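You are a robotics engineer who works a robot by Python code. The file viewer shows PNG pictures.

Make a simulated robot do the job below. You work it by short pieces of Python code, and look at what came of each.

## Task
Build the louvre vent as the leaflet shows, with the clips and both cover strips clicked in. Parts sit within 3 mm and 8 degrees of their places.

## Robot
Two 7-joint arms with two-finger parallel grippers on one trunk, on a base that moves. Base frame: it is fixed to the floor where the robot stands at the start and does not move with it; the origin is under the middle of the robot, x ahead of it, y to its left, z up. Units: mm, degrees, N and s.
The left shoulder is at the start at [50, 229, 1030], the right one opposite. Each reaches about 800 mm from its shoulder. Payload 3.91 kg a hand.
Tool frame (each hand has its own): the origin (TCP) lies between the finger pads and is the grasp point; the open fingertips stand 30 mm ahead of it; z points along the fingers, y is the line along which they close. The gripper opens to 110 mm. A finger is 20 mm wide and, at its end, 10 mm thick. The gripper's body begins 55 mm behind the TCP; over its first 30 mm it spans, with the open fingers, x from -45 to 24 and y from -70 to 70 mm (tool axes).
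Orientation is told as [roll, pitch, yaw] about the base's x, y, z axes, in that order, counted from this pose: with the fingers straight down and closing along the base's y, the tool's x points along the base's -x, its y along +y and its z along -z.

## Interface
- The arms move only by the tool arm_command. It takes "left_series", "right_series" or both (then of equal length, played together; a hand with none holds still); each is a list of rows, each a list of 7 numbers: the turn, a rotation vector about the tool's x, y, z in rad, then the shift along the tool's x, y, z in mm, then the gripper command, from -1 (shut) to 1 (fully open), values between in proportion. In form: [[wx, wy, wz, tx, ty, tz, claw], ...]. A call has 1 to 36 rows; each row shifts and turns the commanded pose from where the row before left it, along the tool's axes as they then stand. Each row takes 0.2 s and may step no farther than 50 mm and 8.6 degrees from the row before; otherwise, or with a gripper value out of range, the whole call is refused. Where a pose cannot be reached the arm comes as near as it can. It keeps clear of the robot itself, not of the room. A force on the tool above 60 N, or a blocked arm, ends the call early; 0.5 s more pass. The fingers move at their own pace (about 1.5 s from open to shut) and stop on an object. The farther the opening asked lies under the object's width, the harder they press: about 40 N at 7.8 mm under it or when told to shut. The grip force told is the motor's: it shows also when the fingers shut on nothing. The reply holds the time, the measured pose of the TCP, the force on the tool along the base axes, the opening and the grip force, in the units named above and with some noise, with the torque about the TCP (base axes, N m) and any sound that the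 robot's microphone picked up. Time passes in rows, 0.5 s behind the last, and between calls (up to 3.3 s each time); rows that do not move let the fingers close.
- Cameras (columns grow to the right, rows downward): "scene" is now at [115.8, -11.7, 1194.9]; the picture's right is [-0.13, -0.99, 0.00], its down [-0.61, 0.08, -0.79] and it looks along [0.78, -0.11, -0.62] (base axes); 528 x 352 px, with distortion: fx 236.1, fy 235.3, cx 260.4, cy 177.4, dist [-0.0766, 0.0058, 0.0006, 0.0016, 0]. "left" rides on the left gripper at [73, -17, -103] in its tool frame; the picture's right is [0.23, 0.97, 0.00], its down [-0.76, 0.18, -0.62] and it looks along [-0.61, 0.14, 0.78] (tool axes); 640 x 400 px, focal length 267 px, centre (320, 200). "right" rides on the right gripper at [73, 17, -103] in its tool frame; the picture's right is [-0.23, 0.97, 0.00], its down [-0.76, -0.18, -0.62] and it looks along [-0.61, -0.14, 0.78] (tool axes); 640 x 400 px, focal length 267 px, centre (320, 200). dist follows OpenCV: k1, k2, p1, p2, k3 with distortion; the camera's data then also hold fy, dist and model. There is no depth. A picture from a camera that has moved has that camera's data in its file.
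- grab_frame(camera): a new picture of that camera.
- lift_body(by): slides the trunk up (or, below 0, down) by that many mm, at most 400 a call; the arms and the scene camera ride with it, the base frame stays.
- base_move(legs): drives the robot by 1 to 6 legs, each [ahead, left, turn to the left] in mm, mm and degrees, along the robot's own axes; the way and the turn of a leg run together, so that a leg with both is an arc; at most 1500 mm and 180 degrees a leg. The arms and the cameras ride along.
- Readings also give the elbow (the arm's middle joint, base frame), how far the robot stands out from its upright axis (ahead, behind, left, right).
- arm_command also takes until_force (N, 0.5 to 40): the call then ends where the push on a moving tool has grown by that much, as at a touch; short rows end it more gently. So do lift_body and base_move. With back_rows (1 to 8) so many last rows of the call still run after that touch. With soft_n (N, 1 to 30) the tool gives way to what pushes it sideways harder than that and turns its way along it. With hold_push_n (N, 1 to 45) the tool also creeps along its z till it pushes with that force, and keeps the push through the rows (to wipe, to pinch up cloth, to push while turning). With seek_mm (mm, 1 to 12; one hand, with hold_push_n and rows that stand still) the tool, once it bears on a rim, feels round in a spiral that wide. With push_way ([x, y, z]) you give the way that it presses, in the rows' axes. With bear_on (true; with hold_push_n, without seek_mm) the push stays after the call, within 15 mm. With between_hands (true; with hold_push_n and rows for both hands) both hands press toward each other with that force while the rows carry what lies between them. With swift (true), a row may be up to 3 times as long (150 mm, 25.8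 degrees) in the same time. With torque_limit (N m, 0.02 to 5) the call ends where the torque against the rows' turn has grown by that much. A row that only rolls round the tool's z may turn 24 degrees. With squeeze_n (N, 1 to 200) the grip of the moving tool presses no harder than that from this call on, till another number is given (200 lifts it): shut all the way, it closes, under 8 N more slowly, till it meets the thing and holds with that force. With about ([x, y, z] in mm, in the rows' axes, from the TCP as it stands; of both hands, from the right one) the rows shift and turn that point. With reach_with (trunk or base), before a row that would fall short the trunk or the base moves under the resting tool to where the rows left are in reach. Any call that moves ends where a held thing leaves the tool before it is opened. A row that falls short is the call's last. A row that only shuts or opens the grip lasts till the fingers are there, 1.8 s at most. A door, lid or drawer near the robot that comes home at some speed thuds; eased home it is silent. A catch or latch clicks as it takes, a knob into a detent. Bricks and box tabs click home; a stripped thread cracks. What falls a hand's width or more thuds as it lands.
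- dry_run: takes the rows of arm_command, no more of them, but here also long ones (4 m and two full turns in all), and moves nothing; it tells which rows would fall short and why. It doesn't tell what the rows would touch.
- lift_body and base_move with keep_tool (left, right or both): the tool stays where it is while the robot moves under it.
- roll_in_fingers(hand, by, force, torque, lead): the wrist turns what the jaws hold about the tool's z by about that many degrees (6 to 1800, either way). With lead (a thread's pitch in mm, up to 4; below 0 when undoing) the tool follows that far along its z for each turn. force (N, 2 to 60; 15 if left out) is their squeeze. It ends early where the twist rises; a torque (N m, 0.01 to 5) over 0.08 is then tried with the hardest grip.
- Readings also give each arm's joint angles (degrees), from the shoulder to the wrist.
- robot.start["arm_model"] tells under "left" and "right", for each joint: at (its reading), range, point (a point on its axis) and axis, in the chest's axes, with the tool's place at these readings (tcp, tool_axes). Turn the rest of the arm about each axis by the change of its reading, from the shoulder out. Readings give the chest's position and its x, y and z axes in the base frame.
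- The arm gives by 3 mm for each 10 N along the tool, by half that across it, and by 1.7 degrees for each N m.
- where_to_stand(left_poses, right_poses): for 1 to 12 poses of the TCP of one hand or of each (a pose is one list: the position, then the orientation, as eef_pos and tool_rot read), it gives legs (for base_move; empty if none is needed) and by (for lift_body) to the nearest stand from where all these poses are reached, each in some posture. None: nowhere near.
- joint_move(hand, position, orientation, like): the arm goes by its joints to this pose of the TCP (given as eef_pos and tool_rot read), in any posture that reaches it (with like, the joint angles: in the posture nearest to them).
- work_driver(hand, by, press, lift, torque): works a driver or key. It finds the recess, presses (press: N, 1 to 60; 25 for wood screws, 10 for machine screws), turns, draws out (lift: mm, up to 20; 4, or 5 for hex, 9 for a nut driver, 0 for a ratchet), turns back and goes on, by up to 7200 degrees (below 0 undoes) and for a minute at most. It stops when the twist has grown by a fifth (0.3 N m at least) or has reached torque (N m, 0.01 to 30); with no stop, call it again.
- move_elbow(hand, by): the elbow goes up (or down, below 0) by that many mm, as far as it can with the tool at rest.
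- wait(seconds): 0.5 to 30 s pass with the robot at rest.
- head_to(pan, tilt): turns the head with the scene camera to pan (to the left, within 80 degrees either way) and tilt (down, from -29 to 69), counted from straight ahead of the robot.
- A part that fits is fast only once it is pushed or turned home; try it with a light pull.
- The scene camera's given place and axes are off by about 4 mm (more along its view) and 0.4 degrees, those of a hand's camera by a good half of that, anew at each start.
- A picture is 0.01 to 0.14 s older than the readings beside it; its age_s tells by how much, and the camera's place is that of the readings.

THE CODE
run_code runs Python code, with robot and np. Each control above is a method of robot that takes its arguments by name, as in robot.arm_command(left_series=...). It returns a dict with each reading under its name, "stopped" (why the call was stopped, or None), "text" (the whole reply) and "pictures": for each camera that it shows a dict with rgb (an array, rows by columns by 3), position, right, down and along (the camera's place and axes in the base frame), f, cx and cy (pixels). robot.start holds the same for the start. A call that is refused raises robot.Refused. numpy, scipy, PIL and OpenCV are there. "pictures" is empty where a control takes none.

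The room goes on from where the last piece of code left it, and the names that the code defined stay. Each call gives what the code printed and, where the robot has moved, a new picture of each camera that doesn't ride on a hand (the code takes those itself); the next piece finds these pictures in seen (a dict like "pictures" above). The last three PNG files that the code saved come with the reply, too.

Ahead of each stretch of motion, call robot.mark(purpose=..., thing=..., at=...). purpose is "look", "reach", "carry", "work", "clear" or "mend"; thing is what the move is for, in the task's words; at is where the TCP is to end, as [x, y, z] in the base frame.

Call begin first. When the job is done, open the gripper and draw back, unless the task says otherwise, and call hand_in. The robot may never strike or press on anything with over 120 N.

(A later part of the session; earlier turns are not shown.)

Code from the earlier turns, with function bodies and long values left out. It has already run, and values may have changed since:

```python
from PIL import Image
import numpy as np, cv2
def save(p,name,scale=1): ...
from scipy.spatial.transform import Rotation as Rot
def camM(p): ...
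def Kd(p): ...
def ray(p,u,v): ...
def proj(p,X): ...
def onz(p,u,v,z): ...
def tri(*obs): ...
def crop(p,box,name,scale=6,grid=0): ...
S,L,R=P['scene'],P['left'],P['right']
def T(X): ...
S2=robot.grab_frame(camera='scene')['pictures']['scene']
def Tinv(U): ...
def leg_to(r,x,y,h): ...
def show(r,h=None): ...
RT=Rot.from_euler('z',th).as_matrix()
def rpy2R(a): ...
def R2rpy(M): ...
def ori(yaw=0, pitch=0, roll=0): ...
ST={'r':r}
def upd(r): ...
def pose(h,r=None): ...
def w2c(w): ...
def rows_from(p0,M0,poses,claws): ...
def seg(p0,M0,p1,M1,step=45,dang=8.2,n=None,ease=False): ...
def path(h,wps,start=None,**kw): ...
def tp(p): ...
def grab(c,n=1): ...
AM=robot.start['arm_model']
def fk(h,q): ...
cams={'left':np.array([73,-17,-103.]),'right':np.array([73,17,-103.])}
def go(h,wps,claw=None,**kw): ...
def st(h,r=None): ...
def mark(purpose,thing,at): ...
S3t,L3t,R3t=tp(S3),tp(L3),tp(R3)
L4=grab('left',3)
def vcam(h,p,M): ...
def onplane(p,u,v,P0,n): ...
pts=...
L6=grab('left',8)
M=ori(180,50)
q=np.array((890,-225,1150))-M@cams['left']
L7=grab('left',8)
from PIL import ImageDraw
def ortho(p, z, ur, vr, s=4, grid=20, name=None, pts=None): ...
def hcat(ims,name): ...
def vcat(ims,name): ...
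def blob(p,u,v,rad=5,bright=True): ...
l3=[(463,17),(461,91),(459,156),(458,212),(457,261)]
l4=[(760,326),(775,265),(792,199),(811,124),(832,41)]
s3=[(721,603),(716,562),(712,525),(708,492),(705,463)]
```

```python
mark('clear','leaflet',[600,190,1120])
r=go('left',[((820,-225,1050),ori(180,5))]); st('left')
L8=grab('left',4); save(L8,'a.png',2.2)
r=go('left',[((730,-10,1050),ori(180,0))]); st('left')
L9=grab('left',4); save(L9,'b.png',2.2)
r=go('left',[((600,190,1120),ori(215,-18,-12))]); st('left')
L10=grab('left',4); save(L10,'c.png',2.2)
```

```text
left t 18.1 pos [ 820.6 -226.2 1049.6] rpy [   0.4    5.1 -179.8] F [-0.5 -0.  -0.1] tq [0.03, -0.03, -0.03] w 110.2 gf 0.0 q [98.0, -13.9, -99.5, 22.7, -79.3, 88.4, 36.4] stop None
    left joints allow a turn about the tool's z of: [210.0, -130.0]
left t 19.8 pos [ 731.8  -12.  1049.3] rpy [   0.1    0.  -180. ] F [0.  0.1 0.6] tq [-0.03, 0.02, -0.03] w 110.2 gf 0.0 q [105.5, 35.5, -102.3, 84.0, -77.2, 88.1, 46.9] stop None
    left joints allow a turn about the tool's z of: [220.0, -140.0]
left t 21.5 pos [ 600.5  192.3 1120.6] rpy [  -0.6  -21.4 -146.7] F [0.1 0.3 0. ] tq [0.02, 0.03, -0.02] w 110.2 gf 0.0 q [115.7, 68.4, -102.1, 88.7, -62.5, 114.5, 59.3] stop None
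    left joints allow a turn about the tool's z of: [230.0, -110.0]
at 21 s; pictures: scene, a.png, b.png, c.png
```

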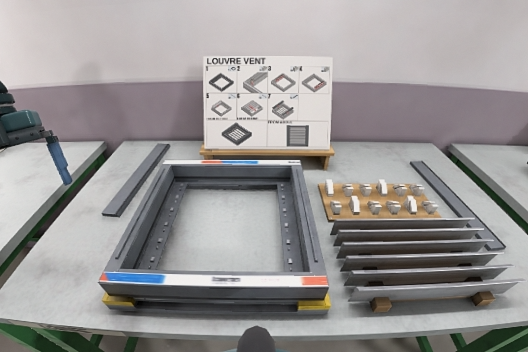

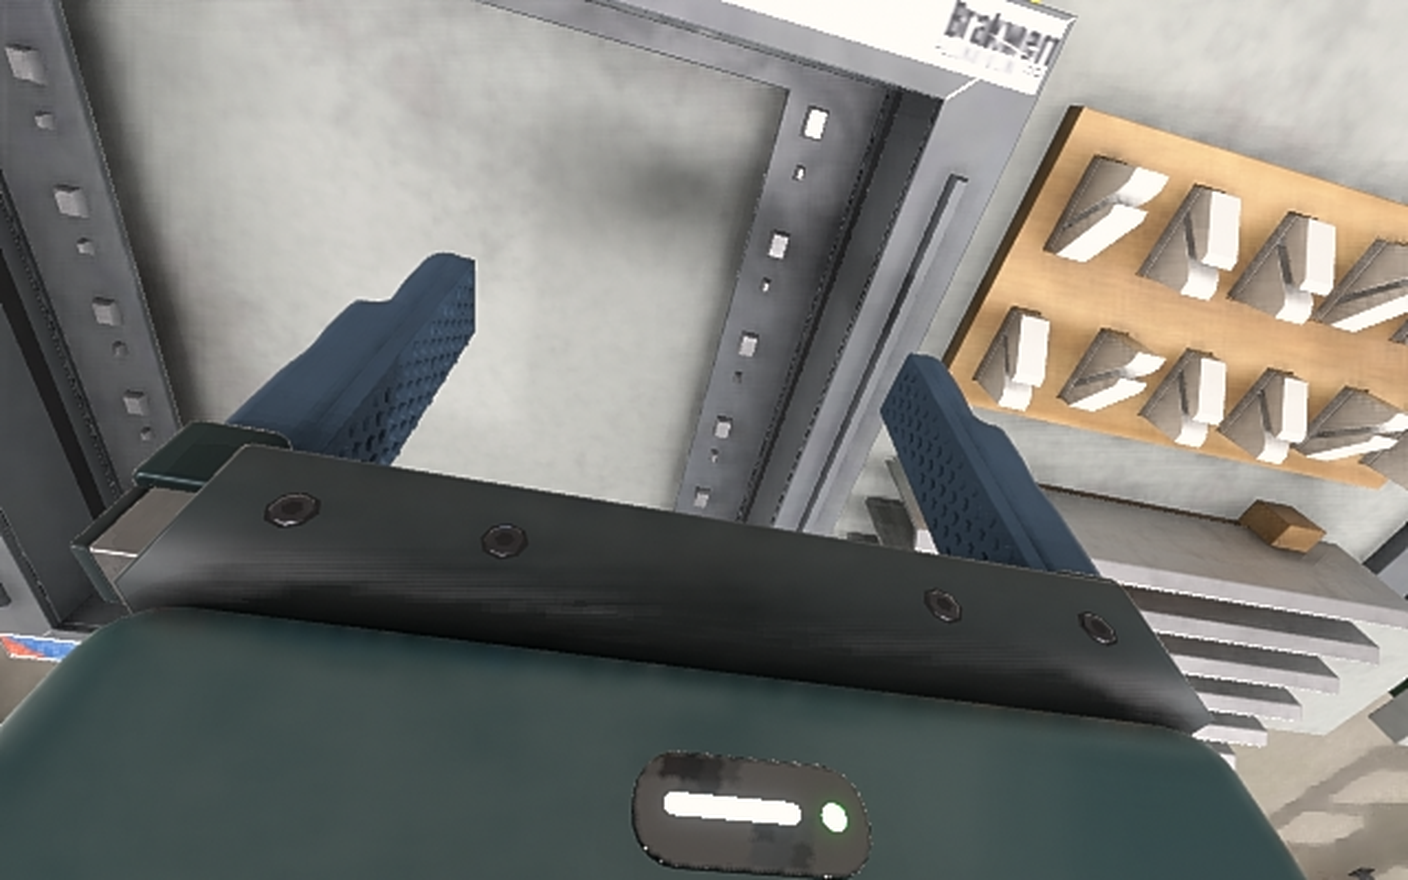

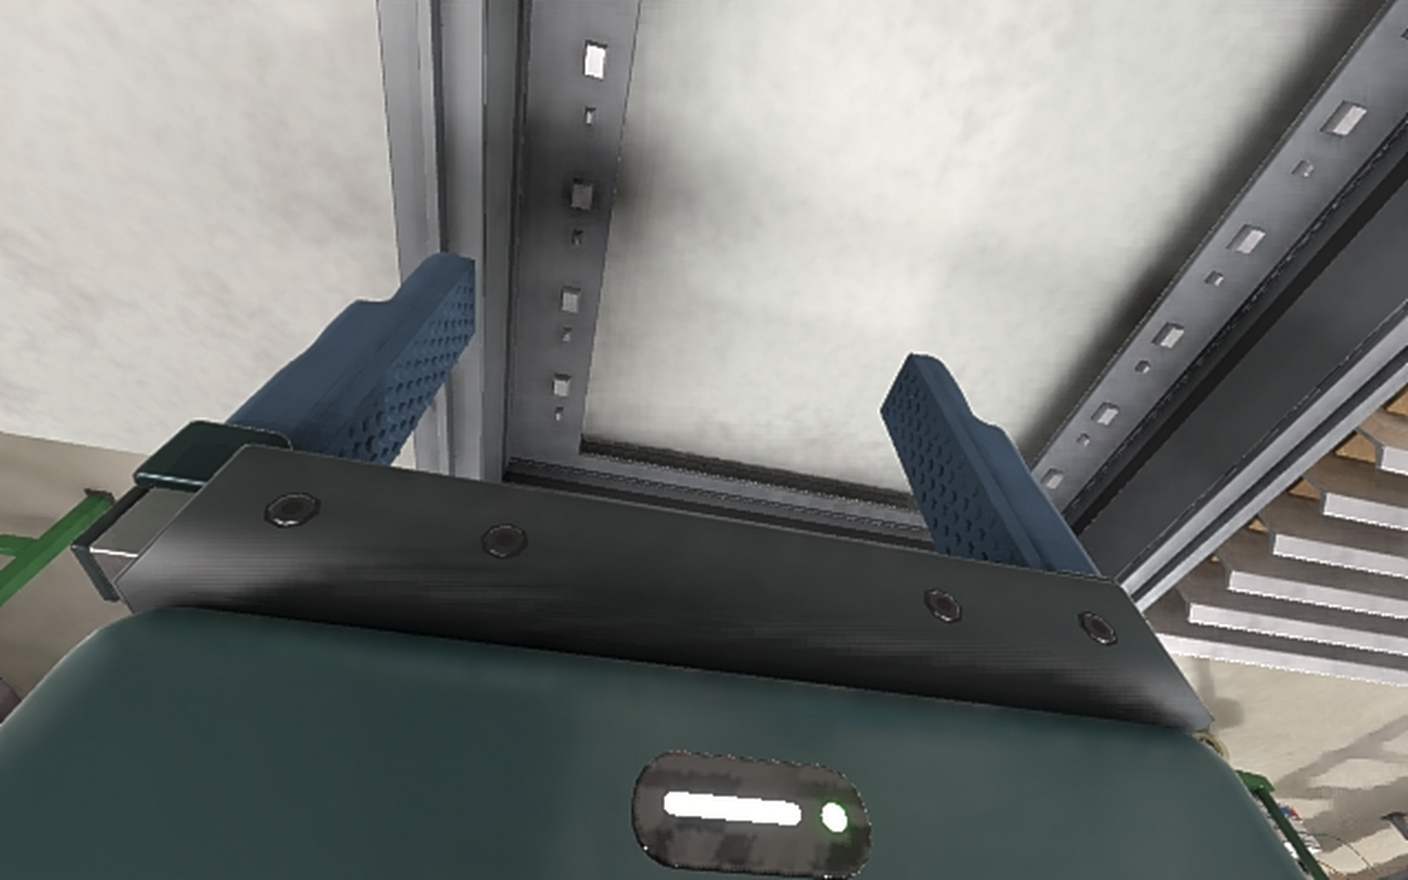

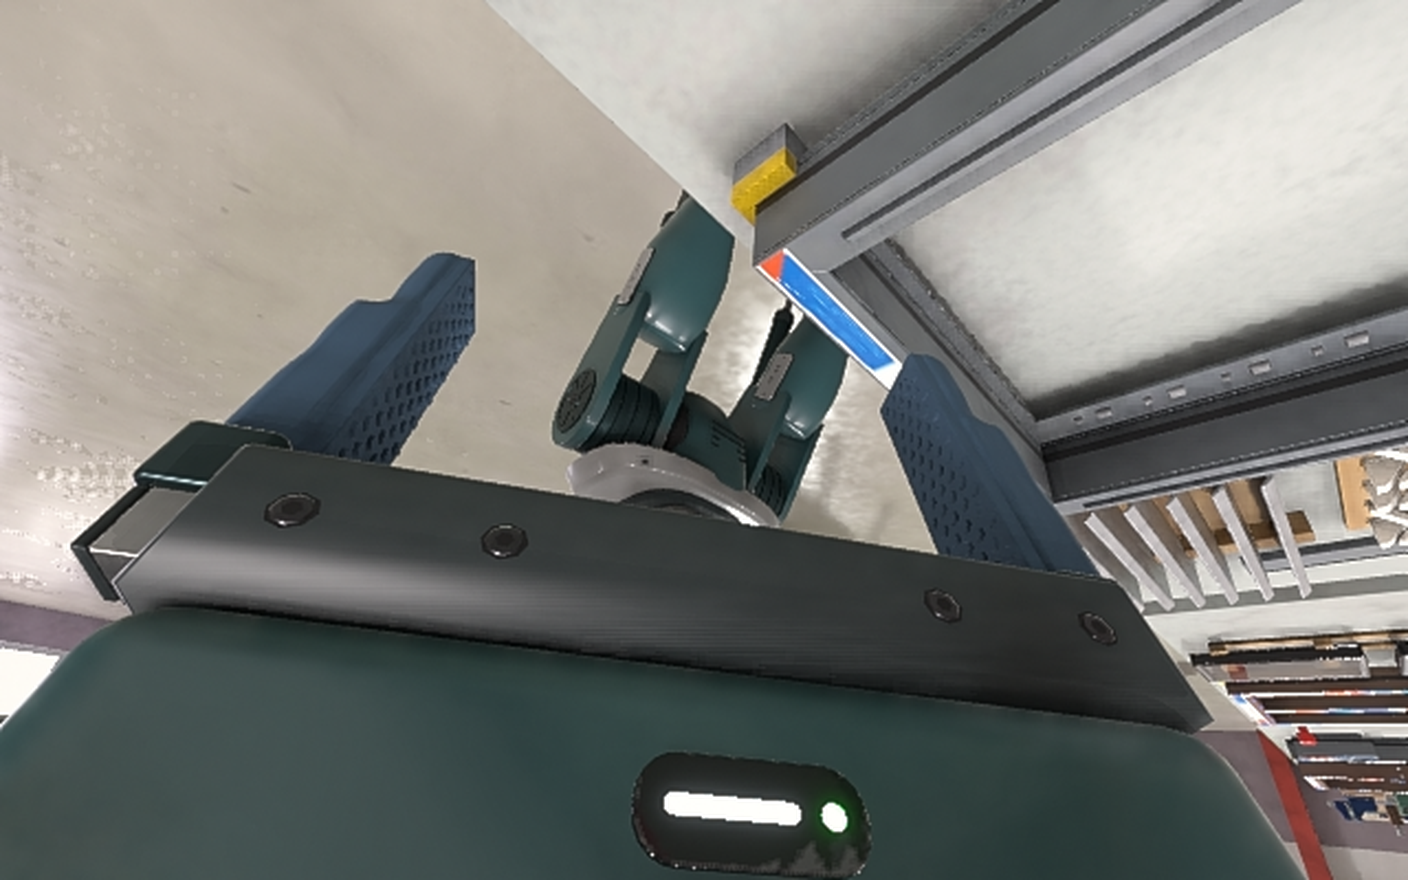

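```python
hcat([ortho(L8,882,(700,920),(-330,-240),5),ortho(L9,882,(580,800),(10,110),5),ortho(L8,882,(700,920),(10,110),5)],'a.png')
crop(L8,(430,40,640,230),'b.png',7,10)
crop(L10,(480,190,640,290),'c.png',9,10)
```

```text
at 21 s; pictures: a.png, b.png, c.png
```

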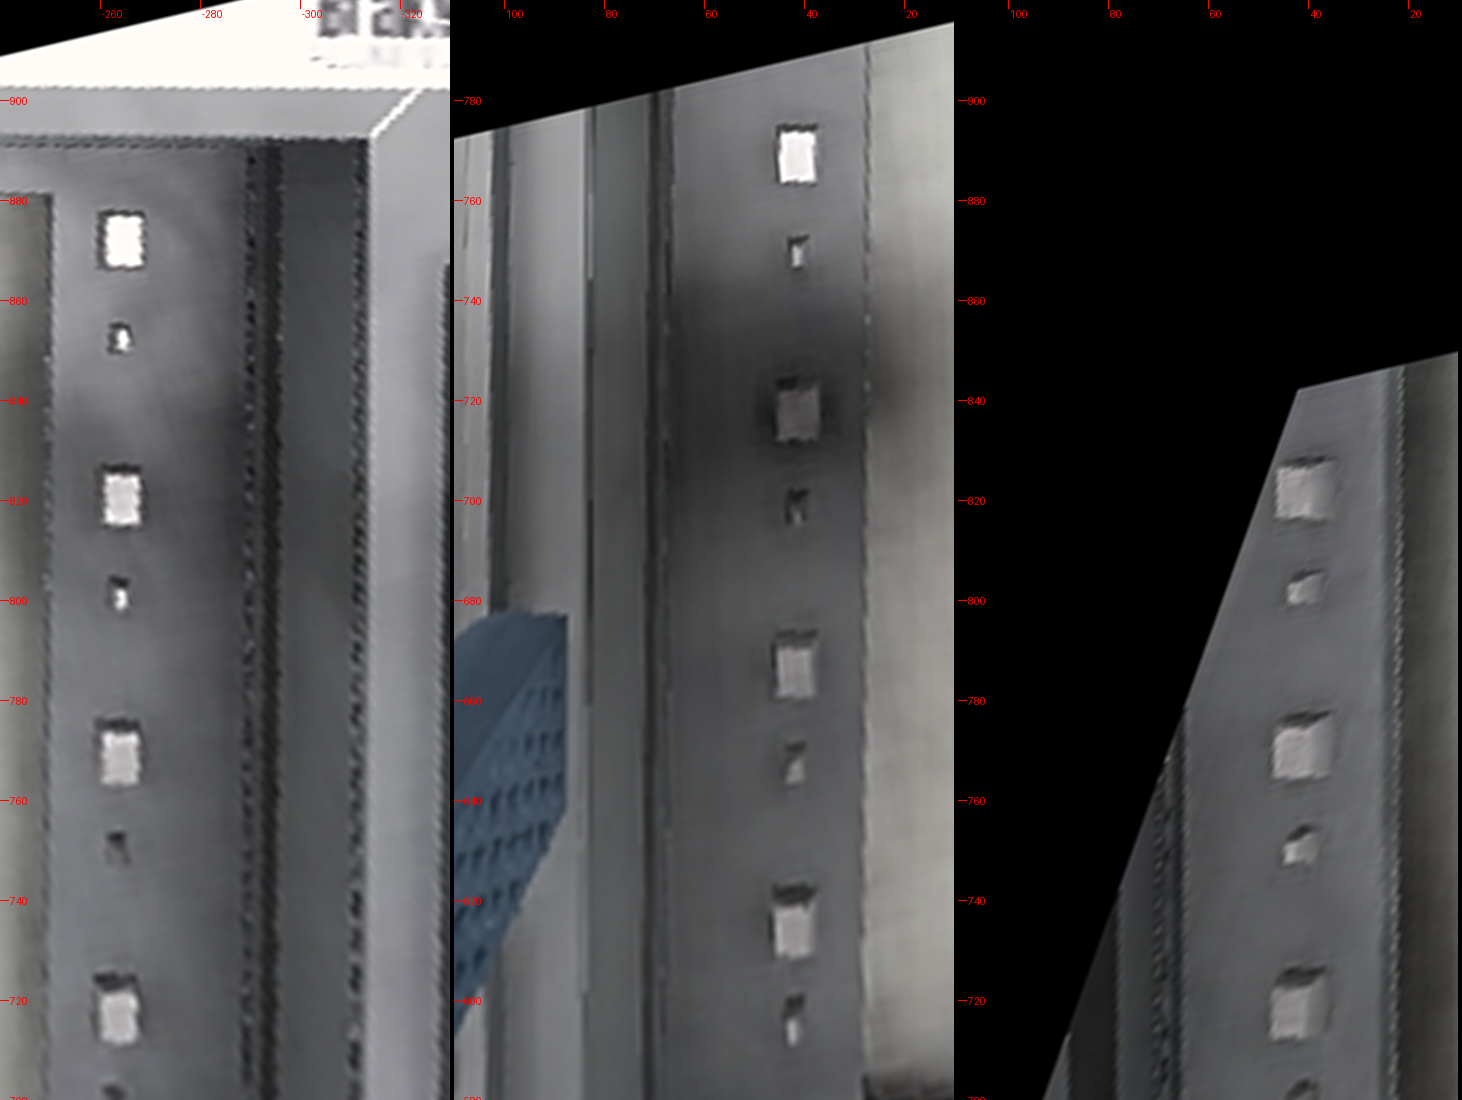

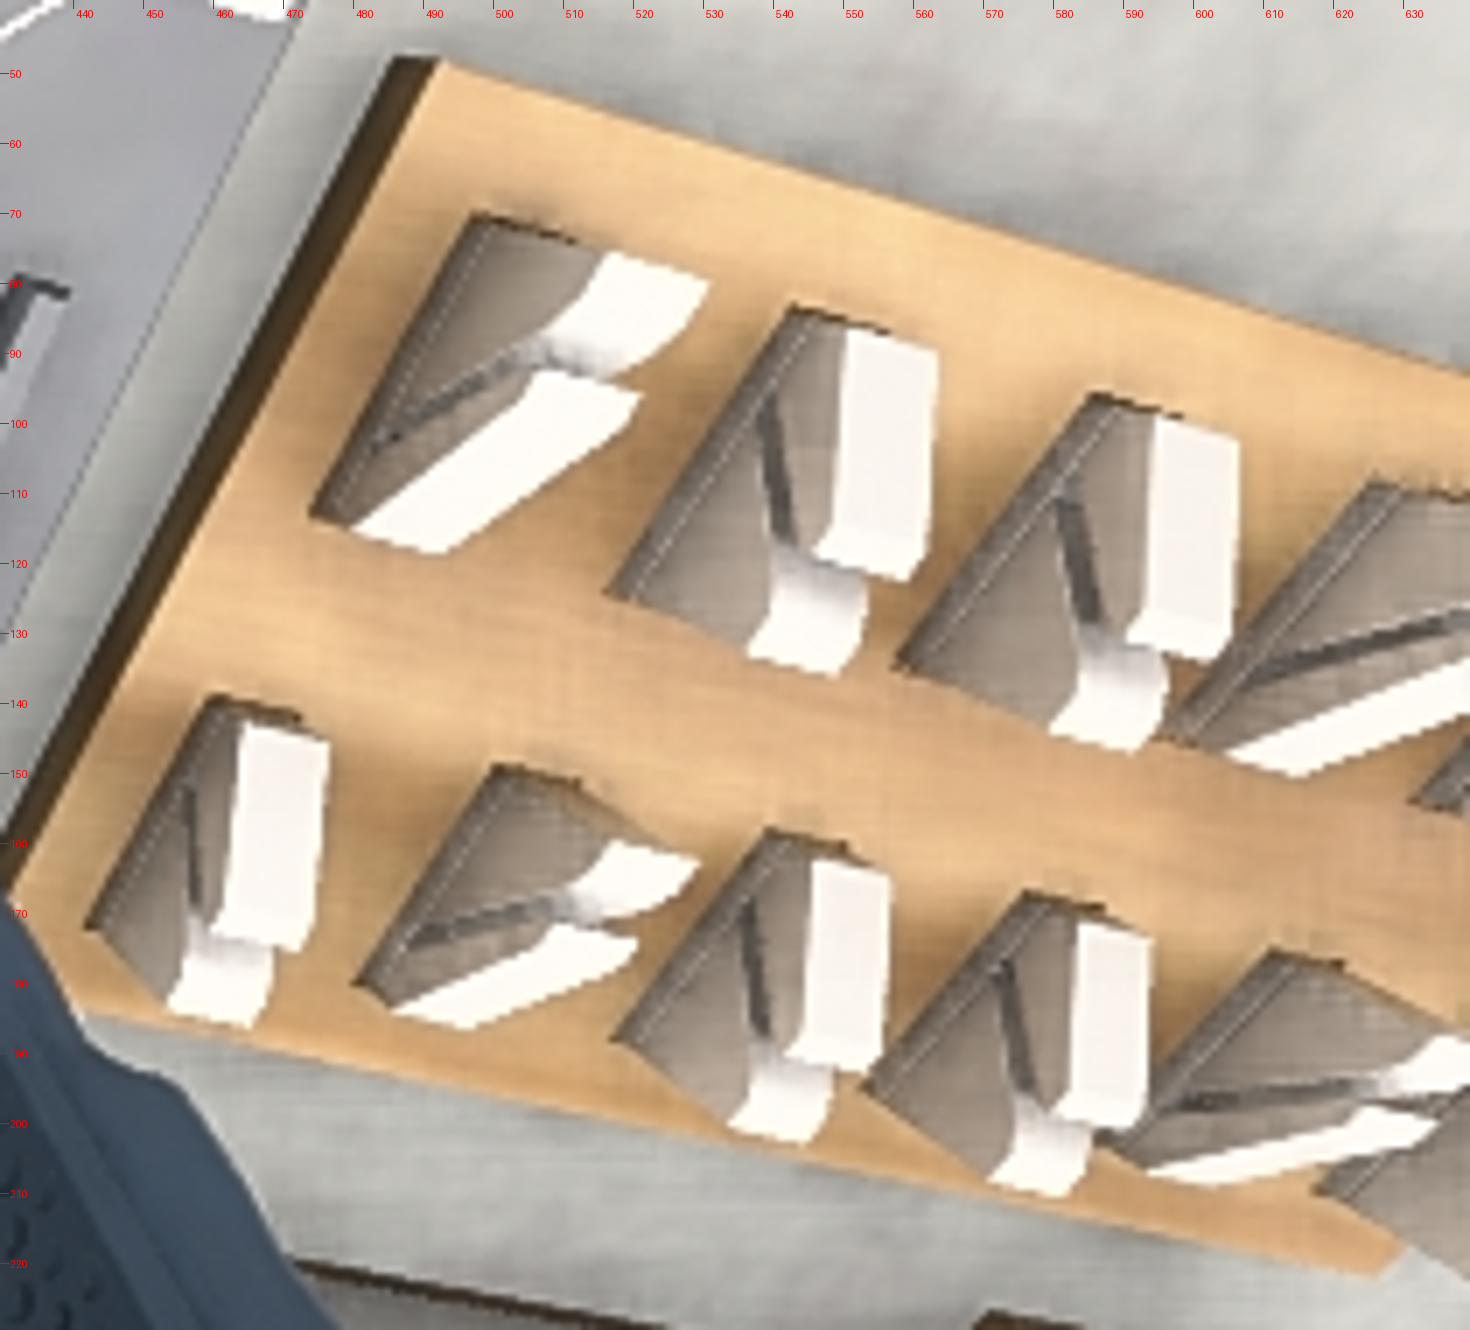

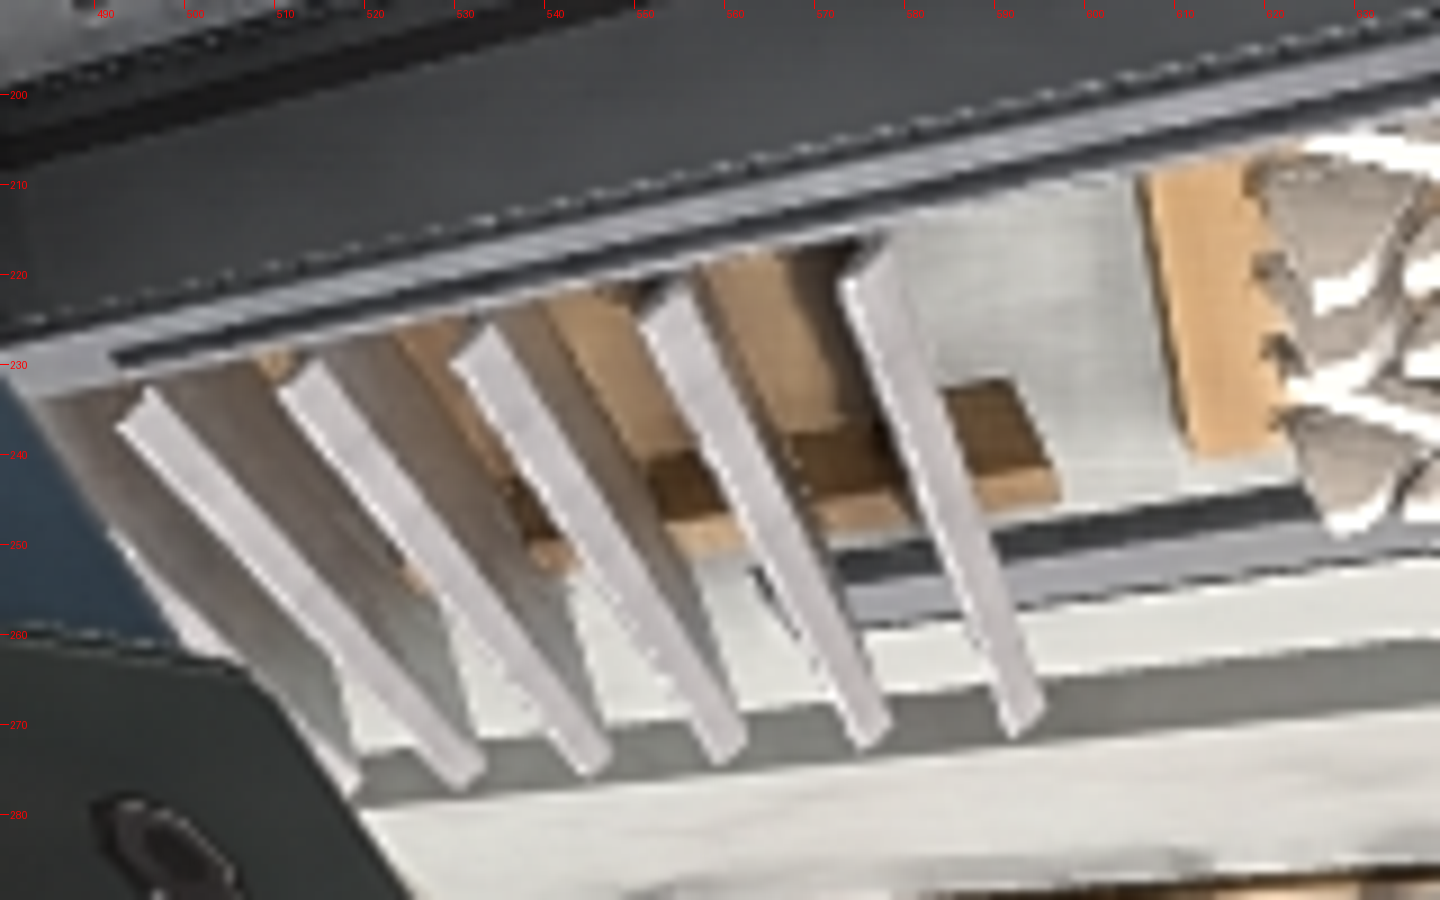

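```python
from scipy.optimize import least_squares
CAL={'left':np.zeros(6),'right':np.zeros(6),'scene':np.zeros(6)}
for p,c in [(S3t,'scene'),(L3t,'left'),(R3t,'right')]: p['cam']=c
def cc(p,x=None):
    x=CAL[p['cam']] if x is None else x
    M=camM(p); U,_,Vt=np.linalg.svd(M); M=U@Vt
    q=dict(p); q['position']=np.array(p['position'])+M.T@x[:3]
    N=Rot.from_rotvec(np.radians(x[3:])).as_matrix().T@M
    q['right'],q['down'],q['along']=N
    return q
def holeobs(p,X,half=(8,7),s=6,small=False):
    # centroid of bright patch in a rectified patch round X
    us=np.arange(-half[0],half[0]+.01,1/s); vs=np.arange(-half[1],half[1]+.01,1/s)
    X=np.array(X,float)
    for it in range(3):
        U,V=np.meshgrid(us+X[0],vs+X[1],indexing='ij')
        uv=proj(p,np.stack([U.ravel(),V.ravel(),np.full(U.size,X[2])],1)).reshape(U.shape+(2,)).astype(np.float32)
        if uv.min()<1 or uv[...,0].max()>p['rgb'].shape[1]-2 or uv[...,1].max()>p['rgb'].shape[0]-2: return None
        rgb=cv2.remap(p['rgb'].astype(np.float32),uv[...,0],uv[...,1],cv2.INTER_CUBIC); g=rgb.mean(2)
        bg=np.median(np.r_[g[0],g[-1],g[:,0],g[:,-1]]); pk=np.percentile(g,92)
        m=(g>(bg+pk)/2).astype(np.uint8)
        n,lab,stt,cen=cv2.connectedComponentsWithStats(m)
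        if n<2: return None
        k=1+np.argmax(stt[1:,4]); mm=lab==k
        X=np.array([U[mm].mean(),V[mm].mean(),X[2]])
    area=mm.sum()/s/s
    return proj(p,X)[0],area,pk-bg,X
H0={('L',i):np.array([612.5+52*i,40,881.]) for i in range(6)}
H0.update({('R',i):np.array([612.5+52*i,-266,881.]) for i in range(6)})
OBS=[]
vis={'L3':(L3t,[('L',i) for i in range(6)]+[('R',i) for i in range(1,6)]),'L4':(L4,[('L',i) for i in (2,3,4)]+[('R',i) for i in range(6)]),
 'L8':(L8,[('L',i) for i in (1,2,3,4)]+[('R',i) for i in range(1,6)]),'L9':(L9,[('L',i) for i in (0,1,2,3)]+[('R',i) for i in range(0,5)]),
 'R3':(R3t,list(H0)),'S3':(S3t,list(H0))}
for n,(p,ks) in vis.items():
    for k in ks:
        X=H0[k].copy()
        if n=='L3': X[1]-=5
        if n=='S3': X+=[6,6,0]
        o=holeobs(p,X)
        if o is None: print(n,k,None); continue
        print(n,k,o[3],round(o[1]),round(o[2])); OBS.append((p,k,o[0],n))
```

```text
L3 ('L', 0) [615.4  35.4 881. ] 68 64
L3 ('L', 1) [667.3  35.3 881. ] 60 83
L3 ('L', 2) [718.8  35.2 881. ] 63 86
L3 ('L', 3) [770.9  34.5 881. ] 70 87
L3 ('L', 4) [822.7  34.2 881. ] 73 70
L3 ('L', 5) [874.5  34.4 881. ] 66 58
L3 ('R', 1) None
L3 ('R', 2) [ 717.9 -272.   881. ] 63 111
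L3 ('R', 3) [ 769.9 -272.4  881. ] 66 115
L3 ('R', 4) [ 821.9 -272.7  881. ] 72 103
L3 ('R', 5) [ 874. -273.  881.] 54 58
L4 ('L', 2) [717.4  43.3 881. ] 72 75
L4 ('L', 3) [769.3  43.  881. ] 64 91
L4 ('L', 4) [821.4  43.  881. ] 66 91
L4 ('R', 0) [ 612.8 -263.3  881. ] 70 95
L4 ('R', 1) [ 664.9 -263.5  881. ] 68 105
L4 ('R', 2) [ 716.8 -263.8  881. ] 62 128
L4 ('R', 3) [ 768.6 -264.1  881. ] 67 102
L4 ('R', 4) [ 820.3 -264.2  881. ] 65 110
L4 ('R', 5) [ 871.9 -264.5  881. ] 63 111
L8 ('L', 1) [664.6  45.2 881. ] 72 47
L8 ('L', 2) [717.   44.1 881. ] 76 51
L8 ('L', 3) [769.2  42.8 881. ] 94 61
L8 ('L', 4) None
L8 ('R', 1) [ 663.8 -263.6  881. ] 64 60
L8 ('R', 2) [ 716.  -263.9  881. ] 66 78
L8 ('R', 3) [ 768.  -264.2  881. ] 68 85
L8 ('R', 4) [ 819.9 -264.6  881. ] 64 126
L8 ('R', 5) [ 871.8 -264.9  881. ] 65 125
L9 ('L', 0) [613.1  42.2 881. ] 70 62
L9 ('L', 1) [665.   41.9 881. ] 64 52
L9 ('L', 2) [716.8  41.2 881. ] 76 32
L9 ('L', 3) [768.6  41.6 881. ] 65 127
L9 ('R', 0) [ 612.4 -263.   881. ] 71 64
L9 ('R', 1) [ 664.1 -263.   881. ] 69 82
L9 ('R', 2) [ 715.8 -263.3  881. ] 66 80
L9 ('R', 3) [ 767.4 -263.3  881. ] 66 74
L9 ('R', 4) [ 818.7 -263.4  881. ] 65 85
R3 ('L', 0) [614.6  46.  881. ] 71 60
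R3 ('L', 1) [667.2  45.4 881. ] 74 64
R3 ('L', 2) [719.2  45.6 881. ] 73 58
R3 ('L', 3) [771.9  45.3 881. ] 76 63
R3 ('L', 4) [823.6  45.2 881. ] 79 59
R3 ('L', 5) [876.1  44.1 881. ] 96 48
R3 ('R', 0) [ 613.9 -264.6  881. ] 65 106
R3 ('R', 1) [ 666.2 -264.6  881. ] 69 106
R3 ('R', 2) [ 718.6 -264.5  881. ] 74 101
R3 ('R', 3) [ 771.  -264.8  881. ] 75 101
R3 ('R', 4) [ 823.5 -264.8  881. ] 72 79
R3 ('R', 5) [ 875.3 -264.5  881. ] 65 61
S3 ('L', 0) [620.8  46.8 881. ] 58 49
S3 ('L', 1) [673.6  46.6 881. ] 70 50
S3 ('L', 2) [726.4  47.7 881. ] 62 52
S3 ('L', 3) [779.4  47.5 881. ] 77 62
S3 ('L', 4) [831.2  47.  881. ] 73 46
S3 ('L', 5) [883.6  46.8 881. ] 94 26
S3 ('R', 0) [ 619.6 -263.1  881. ] 67 91
S3 ('R', 1) [ 672.3 -263.4  881. ] 65 81
S3 ('R', 2) [ 724.4 -263.1  881. ] 66 90
S3 ('R', 3) [ 777.7 -262.4  881. ] 67 56
S3 ('R', 4) [ 829.9 -262.9  881. ] 79 54
S3 ('R', 5) [ 883.3 -263.   881. ] 62 45
at 21 s; pictures: none, as the robot has not moved
```

```python
R4=grab('right',4);S4=grab('scene',4)
print(R4['position'],R3t['position'],S4['position'],S3t['position'])
for n,p,off in [('R4',R4,0),('S4',S4,6)]:
    for k in H0:
        o=holeobs(p,H0[k]+[off,off,0]); print(n,k,o[3]); OBS.append((p,k,o[0],n))
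for i in range(3):
    r=robot.grab_frame(camera='right'); print(r.keys(), r['pictures']['right']['position'].tolist(), r['pictures']['right']['along'].tolist())
print(ST['r']['text'])
```

```text
[ 435.6 -361.2 1490.8] [ 436.  -359.9 1489.8] [ 323.6 -198.9 1344.9] [ 322.9 -198.5 1344.3]
R4 ('L', 0) [613.8  48.  881. ]
R4 ('L', 1) [666.8  47.5 881. ]
R4 ('L', 2) [718.9  47.6 881. ]
R4 ('L', 3) [771.7  47.2 881. ]
R4 ('L', 4) [824.   47.4 881. ]
R4 ('L', 5) [876.2  46.2 881. ]
R4 ('R', 0) [ 613.4 -263.7  881. ]
R4 ('R', 1) [ 665.9 -263.7  881. ]
R4 ('R', 2) [ 718.5 -263.5  881. ]
R4 ('R', 3) [ 770.8 -263.7  881. ]
R4 ('R', 4) [ 823.5 -263.5  881. ]
R4 ('R', 5) [ 875.3 -263.3  881. ]
S4 ('L', 0) [621.1  46.7 881. ]
S4 ('L', 1) [673.9  45.7 881. ]
S4 ('L', 2) [726.   47.6 881. ]
S4 ('L', 3) [779.   47.8 881. ]
S4 ('L', 4) [829.8  46.8 881. ]
S4 ('L', 5) [884.6  47.3 881. ]
S4 ('R', 0) [ 618.9 -263.6  881. ]
S4 ('R', 1) [ 672.1 -263.6  881. ]
S4 ('R', 2) [ 724.6 -263.3  881. ]
S4 ('R', 3) [ 777.6 -262.8  881. ]
S4 ('R', 4) [ 830.1 -263.3  881. ]
S4 ('R', 5) [ 883.  -263.5  881. ]
dict_keys(['stopped', 'text', 'taken', 'pictures']) [531.2, -195.1, 1490.8] [0.6185, 0.0718, -0.7825]
dict_keys(['stopped', 'text', 'taken', 'pictures']) [531.2, -195.1, 1490.8] [0.6185, 0.0718, -0.7825]
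dict_keys(['stopped', 'text', 'taken', 'pictures']) [531.2, -195.1, 1490.8] [0.6185, 0.0718, -0.7825]
time_s: 21.5
left_eef_pos: [501.9, 381.7, 1120.6]
left_tool_rot: [-0.6, -21.4, -127.2]
left_force: [0.0, 0.3, 0.0]
left_wrist_torque: [0.01, 0.04, -0.02]
left_width: 110.2
left_gripper_force: 0.0
left_joint angles: [115.7, 68.4, -102.1, 88.7, -62.5, 114.5, 59.3]
left_elbow: [252.8, 418.0, 1234.9]
right_eef_pos: [607.0, -185.2, 1388.1]
right_tool_rot: [0.2, 0.0, 19.4]
right_force: [0.2, 0.3, 0.1]
right_wrist_torque: [-0.01, 0.01, -0.01]
right_width: 110.3
right_gripper_force: 0.1
right_joint angles: [163.0, 33.3, -113.4, 85.5, -31.7, 115.2, -126.9]
right_elbow: [515.9, -435.0, 1434.1]
left joints allow a turn about the tool's z of: [230.0, -110.0]
trunk travel left (down, up): [-399.0, 104.0]
robot x, y, heading: [260.4, -116.9, 19.5]
stands out: [506.0, 295.0, 570.0, 456.0]
chest position: [261.6, -118.4, 1179.0]
chest axes: [[0.9426, 0.334, -0.0002], [-0.334, 0.9426, 0.0002], [0.0003, -0.0001, 1.0]]
head pan, tilt: [0.0, 37.9]
at 21 s; pictures: none, as the robot has not moved
```

```python
def clipuv(x,y): return (430+x/7-.5,40+y/7-.5)
def clipuv3(x,y): return (x/7-.5,y/7-.5)
# clip corners: far row 2nd clip (F1), near row first (N0)
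extra={
 'F1_top_near_L':[(L8,clipuv(747,655)),(L3t,clipuv3(843,676))],
 'F1_top_near_R':[(L8,clipuv(836,676)),(L3t,clipuv3(764,660))],
 'F1_slope_low_L':[(L8,clipuv(848,328)),(L3t,clipuv3(905,805))],
 'F1_base_near_L':[(L8,clipuv(606,592)),(L3t,clipuv3(904,640))],
 'F1_base_far_L':[(L8,clipuv(793,305)),(L3t,clipuv3(936,793))],
 'N0_top_near_L':[(L8,clipuv(166,1010)),(L3t,clipuv3(1021,413))],
 'N0_top_near_R':[(L8,clipuv(249,1027)),(L3t,clipuv3(943,398))],
 'N0_slope_low_L':[(L8,clipuv(245,722)),(L3t,clipuv3(1080,582))],
 'N0_base_near_L':[(L8,clipuv(85,926)),(L3t,clipuv3(1083,393))],
 'N0_base_far_L':[(L8,clipuv(212,693)),(L3t,clipuv3(1105,572))],
 'board_FL_top':[(L8,clipuv(441,58)),(L3t,clipuv3(1204,897))],
}
def ba(obs,camsfit,fixed={},w=None):
    keys=sorted(set(o[1] for o in obs),key=str)
    X0=[]
    for k in keys:
        if k in H0: X0.append(H0[k])
        else: X0.append(tri(*[(cc(o[0]),*o[2]) for o in obs if o[1]==k])[0])
    pics=[];
    for o in obs:
        if not any(o[0] is p for p in pics): pics.append(o[0])
    nc=len(camsfit);npic=len(pics)
    def unpack(x):
        cal={c:(x[6*i:6*i+6]) for i,c in enumerate(camsfit)}
        return cal,x[6*nc:6*nc+6*npic].reshape(-1,6),x[6*nc+6*npic:].reshape(-1,3)
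    def f(x):
        cal,pp,X=unpack(x);res=[]
        for j,p in enumerate(pics):
            q=cc(p,cal.get(p['cam'],CAL[p['cam']])+pp[j])
            oo=[o for o in obs if o[0] is p]
            uv=proj(q,X[[keys.index(o[1]) for o in oo]])
            res+=list(((uv-np.array([o[2] for o in oo]))/0.35).ravel())
        for c in camsfit: res+=list(cal[c]/(np.array([2.5,2.5,2.5,.25,.25,.25])*(1.7 if c=='scene' else 1)))
        res+=list((pp/np.array([.5,.5,.5,.06,.06,.06])).ravel())
        return np.array(res)
    s=least_squares(f,np.r_[np.zeros(6*nc+6*npic),np.ravel(X0)],loss='soft_l1')
    cal,pp,X=unpack(s.x)
    return cal,pp,dict(zip(keys,X)),s
obs=list(OBS)+[(p,k,uv,'') for k,l in extra.items() for p,uv in l]
cal,pp,XX,s=ba(obs,['left','right','scene'])
np.set_printoptions(precision=2,suppress=True)
print(cal,pp,np.sqrt(np.mean(s.fun**2)))
for k,v in XX.items(): print(k,v)
```

```text
{'left': array([ 1.58,  2.06, -1.72,  0.1 ,  0.32, -0.02]), 'right': array([-0.05, -1.02,  2.8 , -0.03, -0.2 , -0.09]), 'scene': array([ 0.96,  0.03, -1.91, -0.4 ,  0.35, -0.2 ])} [[ 0.03 -0.04  0.03  0.01 -0.01  0.01]
 [-0.02  0.01  0.21 -0.02 -0.01  0.02]
 [ 0.29 -0.1   0.1   0.02  0.03 -0.04]
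 [-0.23  0.21 -0.61 -0.   -0.    0.  ]
 [ 0.05 -0.01 -0.2   0.01  0.03  0.  ]
 [ 0.06  0.01 -0.06 -0.    0.01 -0.  ]
 [-0.05 -0.02  0.3  -0.01 -0.05 -0.01]
 [-0.04 -0.01  0.04 -0.   -0.   -0.  ]] 0.42487921481327223
('L', 0) [613.42  39.31 883.54]
('L', 1) [665.58  39.1  883.7 ]
('L', 2) [717.12  39.13 883.33]
('L', 3) [769.01  39.   882.82]
('L', 4) [821.01  39.24 882.44]
('L', 5) [873.82  39.1  881.37]
('R', 0) [ 612.88 -267.78  882.98]
('R', 1) [ 664.88 -267.72  883.13]
('R', 2) [ 716.86 -267.78  883.2 ]
('R', 3) [ 768.8  -267.81  883.23]
('R', 4) [ 820.58 -267.96  883.08]
('R', 5) [ 872.48 -268.07  883.27]
F1_base_far_L [ 889.99 -462.3   860.93]
F1_base_near_L [ 844.64 -460.85  862.56]
F1_slope_low_L [ 888.94 -463.64  871.95]
F1_top_near_L [ 845.24 -461.02  894.24]
F1_top_near_R [ 845.18 -479.32  892.22]
N0_base_far_L [ 813.96 -405.92  861.23]
N0_base_near_L [ 769.07 -404.89  862.67]
N0_slope_low_L [ 813.39 -406.44  872.87]
N0_top_near_L [ 768.76 -406.62  891.91]
N0_top_near_R [ 768.9  -422.74  892.16]
board_FL_top [ 906.84 -391.35  858.03]
at 21 s; pictures: none, as the robot has not moved
```

```python
CAL.update(cal)
def rect(p,O,ex,ey,xr,yr,s=6,grid=10,name=None,pts=None):
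    # view of the plane O+x*ex+y*ey ; x to the right, y up
    O,ex,ey=[np.array(a,float) for a in (O,ex,ey)]
    xs=np.arange(xr[0],xr[1],1/s); ys=np.arange(yr[1],yr[0],-1/s)
    Y,X=np.meshgrid(ys,xs,indexing='ij')
    uv=proj(p,O+X.reshape(-1,1)*ex+Y.reshape(-1,1)*ey).reshape(X.shape+(2,)).astype(np.float32)
    im=Image.fromarray(cv2.remap(p['rgb'],uv[...,0],uv[...,1],cv2.INTER_CUBIC)); d=ImageDraw.Draw(im)
    if grid:
        for x in range(int(np.ceil(xr[0]/grid))*grid,int(xr[1]),grid):
            a=(x-xr[0])*s; d.line([(a,0),(a,8)],fill=(255,0,0)); d.text((a+2,8),str(x),fill=(255,0,0))
        for y in range(int(np.ceil(yr[0]/grid))*grid,int(yr[1]),grid):
            a=(yr[1]-y)*s; d.line([(0,a),(8,a)],fill=(255,0,0)); d.text((10,a-5),str(y),fill=(255,0,0))
    if pts is not None:
        for q in pts:
            x=(q[0]-xr[0])*s;y=(yr[1]-q[1])*s
            d.line([(x-4,y),(x+4,y)],fill=(0,255,0));d.line([(x,y-4),(x,y+4)],fill=(0,255,0))
    if name: im.save(name)
    return im
St=tp(S);St['cam']='scene'
a=rect(cc(S3t),(671,-128.2,1290.5),(0,-1,0),(0,0,1),(35,90),(-40,70),8)
b=rect(S,(465.6,71.3,1140.8),(0,-1,0),(0,0,1),(35,90),(-40,70),8)
hcat([a,b],'a.png')
print(cc(L8)['position'],cc(L9)['position'],cc(L4)['position'],cc(L3t)['position'])
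hcat([ortho(cc(L9),948,(680,780),(30,110),5,10),ortho(cc(L4),948,(680,780),(30,110),5,10),ortho(cc(L3t),948,(680,780),(30,110),5,10),ortho(cc(L10),948,(580,680),(30,110),5,10)],'b.png')
hcat([ortho(cc(L8),948,(780,930),(-335,-255),5,10),ortho(cc(L4),948,(780,930),(-335,-255),5,10),ortho(cc(L3t),948,(780,930),(-335,-255),5,10),ortho(cc(R4),948,(780,930),(-335,-255),5,10)],'c.png')
```

```text
[ 884.13 -208.04 1161.02] [ 803.9     4.81 1154.43] [ 793.95 -129.16 1318.81] [ 608.48 -140.56 1396.83]
at 21 s; pictures: a.png, b.png, c.png
```

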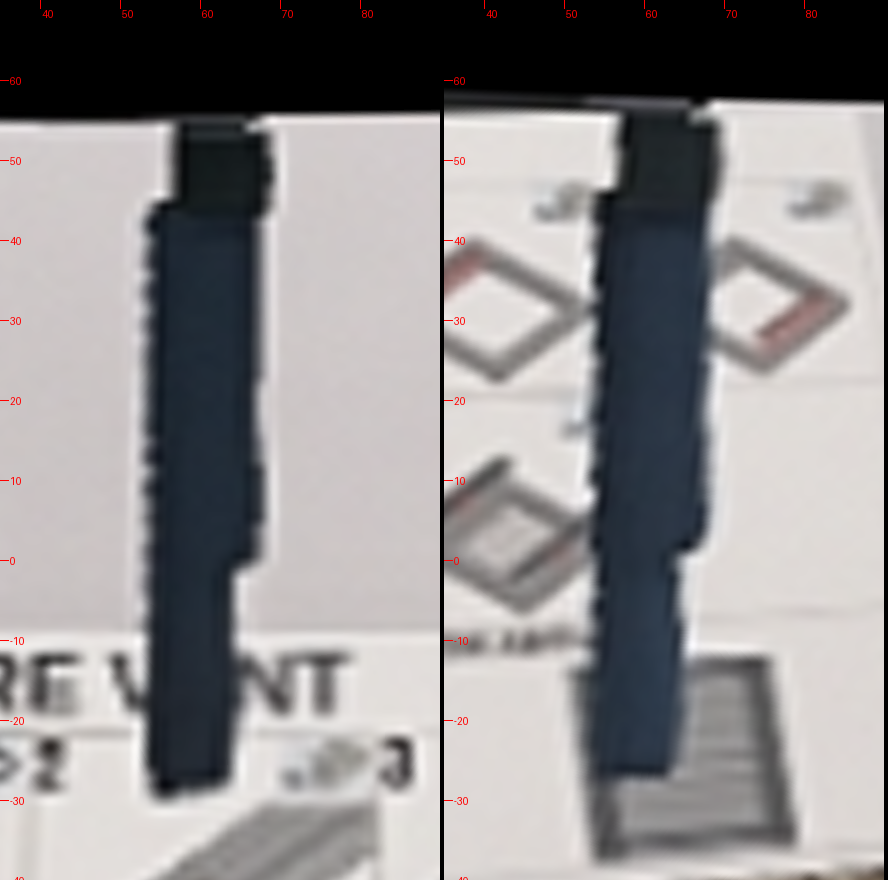

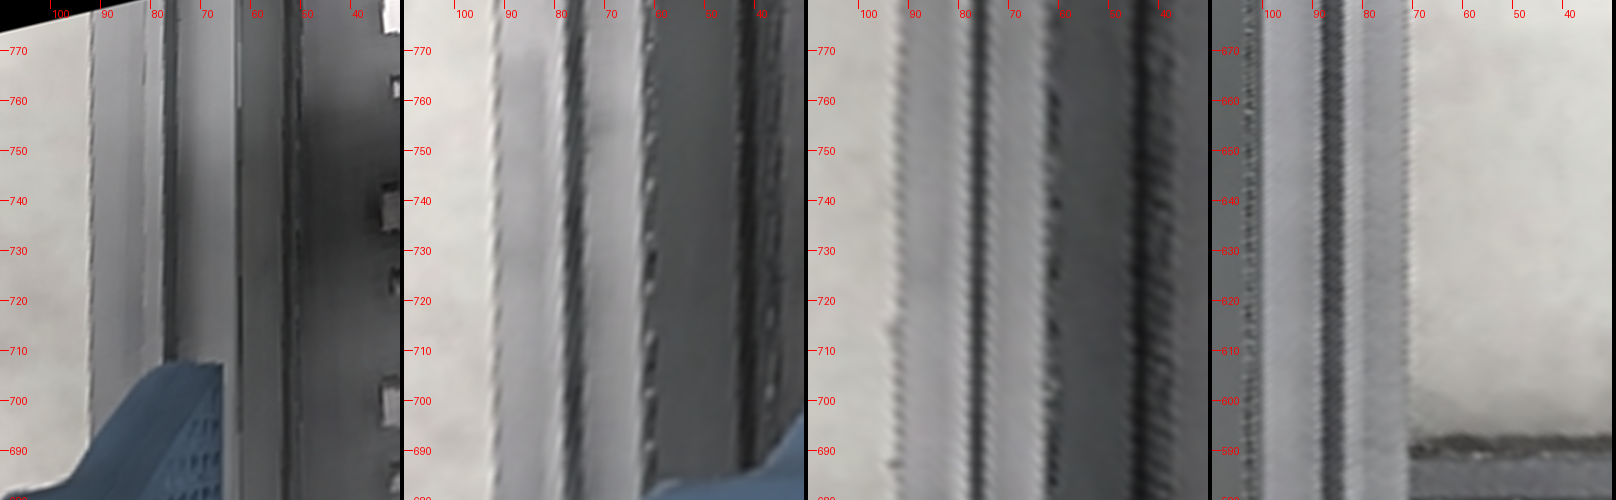

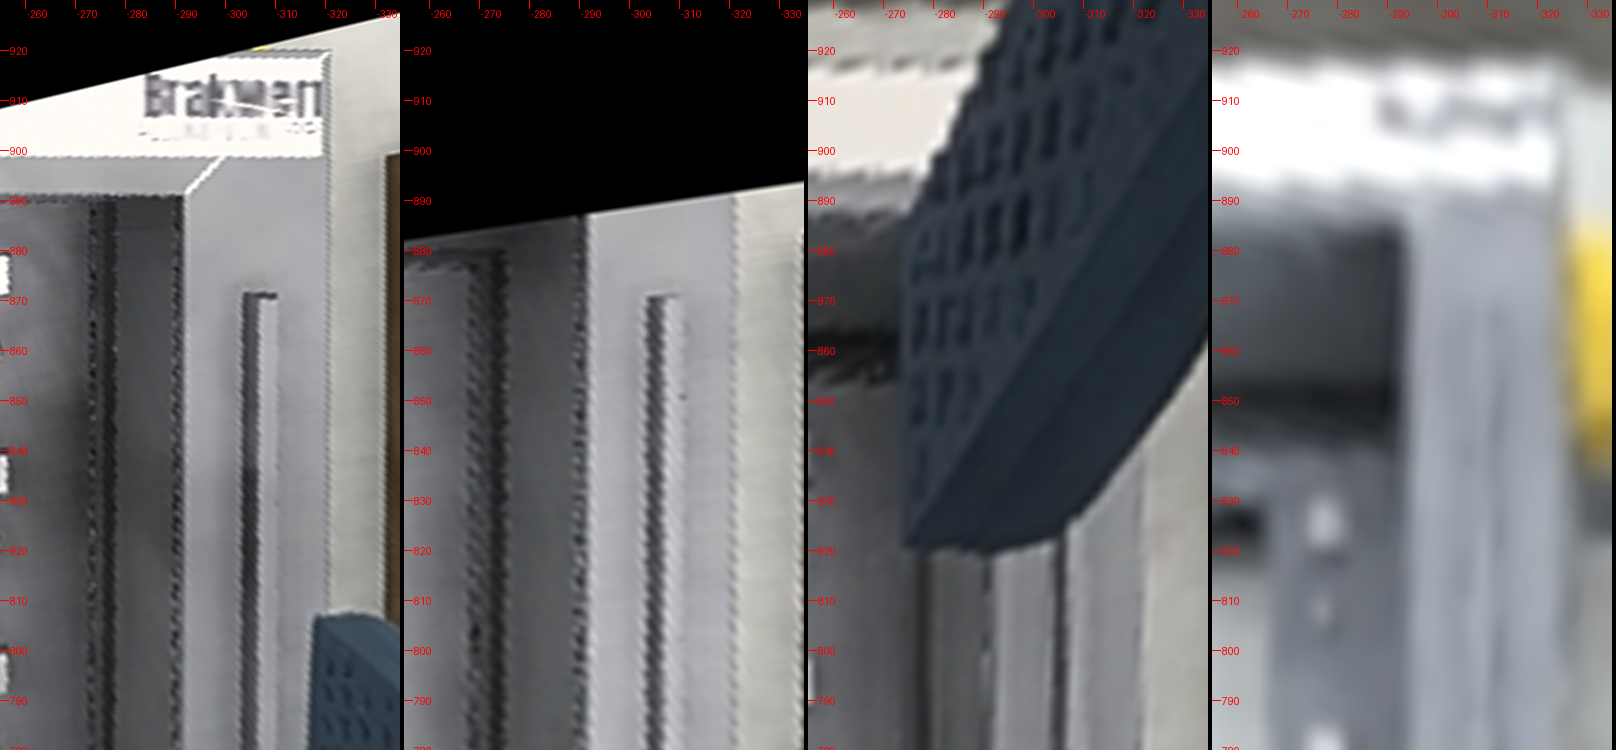

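```python
p=cc(L10)
for n,(u,v),vv in [('waist front',(780,520),-200),('waist front2',(720,475),-150),('pelvis',(745,460),-200),('hipL',(600,380),-70),('thighL front',(735,250),-100),('thighL front2',(715,330),-100),('thighR',(845,370),-300),('waist back',(568,480),-140)]:
    print(n,onplane(p,u/2.2,v/2.2,(0,vv,0),np.array([0,1.,0])))
def ik(h,p,M,q0):
    lo,hi=np.array(AM[h]['range']).T
    def f(q):
        t,N,_=fk(h,q)
        return np.r_[t-p,200*Rot.from_matrix(M.T@N).as_rotvec(),0.01*(q-q0)]
    s=least_squares(f,np.clip(q0,lo+3,hi-3),bounds=(lo+2,hi-2))
    return s.x,np.linalg.norm(s.fun[:6])
ch=np.array([295,-10,1179.])
q0=np.array([100,20,-100,60,-70,90,40.])
for n,P_,yw in [('N0',(791,-414,897),180),('N3',(791,-579,897),180),('F1',(867,-469,897),180),('F2',(867,-524,897),180),('L0',(603,39,921),180),('L5',(862,39,921),180),('L5up',(862,39,1000),180),('L1 y0',(655,39,921),0),('L2 y0',(707,39,921),0)]:
    qq=q0.copy(); qq[6]=40 if yw else -130
    q,e=ik('right',np.array(P_)-ch,ori(yw),qq); print(n,q.round(),round(e,1),(fk('right',q)[2][3]+ch).round())
```

```text
waist front [ 312.29 -200.    936.89]
waist front2 [ 264.93 -150.    889.79]
pelvis [ 255.48 -200.    844.37]
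hipL [ 98.19 -70.   729.03]
thighL front [ 306.44 -100.    598.1 ]
thighL front2 [ 285.12 -100.    721.45]
thighR [ 338.34 -300.    683.09]
waist back [ -51.45 -140.    808.8 ]
N0 [  92.   60. -110.   82.  -86.   72.   21.] 0.0 [ 517. -498. 1178.]
N3 [  87.   61. -107.   51.  -78.   74.  -12.] 0.0 [ 511. -501. 1165.]
F1 [  87.   45. -106.   46.  -78.   75.   -1.] 0.0 [ 576. -445. 1160.]
F2 [  84.   42. -104.   28.  -76.   77.  -15.] 0.0 [ 588. -430. 1148.]
L0 [  91.    5. -104.  109.  -93.   77.  104.] 0.0 [ 655. -249. 1182.]
L5 [  88.  -11. -106.   37.  -78.   79.   47.] 0.0 [ 646. -163. 1164.]
L5up [  96.   -9. -103.   40.  -75.   86.   48.] 0.0 [ 646. -170. 1207.]
L1 y0 [  93.    6. -105.  100.  -90.   75.  -86.] 0.0 [ 655. -252. 1188.]
L2 y0 [  93.    5. -106.   89.  -87.   75.  -96.] 0.0 [ 655. -247. 1189.]
at 21 s; pictures: none, as the robot has not moved
```

```python
print('left leg foot',T(onz(S2,228/2.5,450/2.5,0)),'right leg foot',T(onz(S2,947/2.5,372/2.5,0)))
def drive(u,v,**kw):
    g=RT@np.array([u,v,0.]); lg=leg_to(ST['r'],g[0],g[1],19.5)
    r=upd(robot.base_move(legs=[lg],**kw))
    print('leg',np.round(lg,1),'base',T(list(r['robot x, y, heading'][:2])+[0]),r['robot x, y, heading'][2],'chest',T(r['chest position']),r['stopped'])
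    return r
mark('reach','first clip',[791,-414,990])
r=drive(288,-15)
st('right')
p0,M0=pose('right')
wps=[((680,-320,1200),ori(-90)),((791,-414,990),ori(180))]
ps=path('right',wps)
print(len(ps),robot.dry_run(right_series=rows_from(p0,M0,ps,[1]*len(ps)))['text'])
```

```text
left leg foot [876.64 693.65   0.  ] right leg foot [ 515.   -912.31    0.  ]
leg [ 81.6 182.1   0. ] base [292.91 -15.25   0.  ] 19.4 chest [ 292.25  -11.41 1179.9 ] None
right t 24.1 pos [ 594.42 -190.45 1389.8 ] rpy [ 0.1  0.  -0.1] F [-0.4   0.67  0.1 ] tq [-0.01, 0.03, 0.04] w 110.3 gf 0.0 q [163.0, 33.3, -113.4, 85.5, -31.7, 115.2, -126.9] stop None
22 every row is in reach
at 24 s; pictures: scene
```

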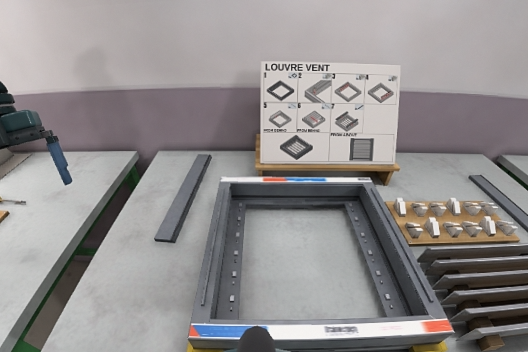

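```python
r=go('right',[((690,-270,1130),ori(-90))],claw=w2c(70)); st('right')
R5=grab('right',4); save(R5,'a.png',2.2)
r=go('right',[((791,-414,965),ori(180))],claw=w2c(38)); st('right')
R6=grab('right',4); save(R6,'b.png',2.2)
```

```text
right t 26.7 pos [ 692.28 -270.29 1127.7 ] rpy [  0.    0.  -90.2] F [-0.61  0.96  0.3 ] tq [0.02, -0.02, 0.0] w 70.1 gf 0.1 q [138.7, 54.1, -124.0, 111.2, -62.6, 88.1, -41.5] stop None
    right joints allow a turn about the tool's z of: [220.0, -130.0]
right t 29.3 pos [ 790.55 -414.89  965.3 ] rpy [  -0.1   -0.4 -179.9] F [0.01 0.32 0.1 ] tq [-0.0, 0.02, 0.02] w 38.1 gf 0.0 q [109.3, 58.5, -122.9, 83.1, -77.6, 75.6, 19.9] stop None
    right joints allow a turn about the tool's z of: [150.0, -190.0]
at 29 s; pictures: scene, a.png, b.png
```

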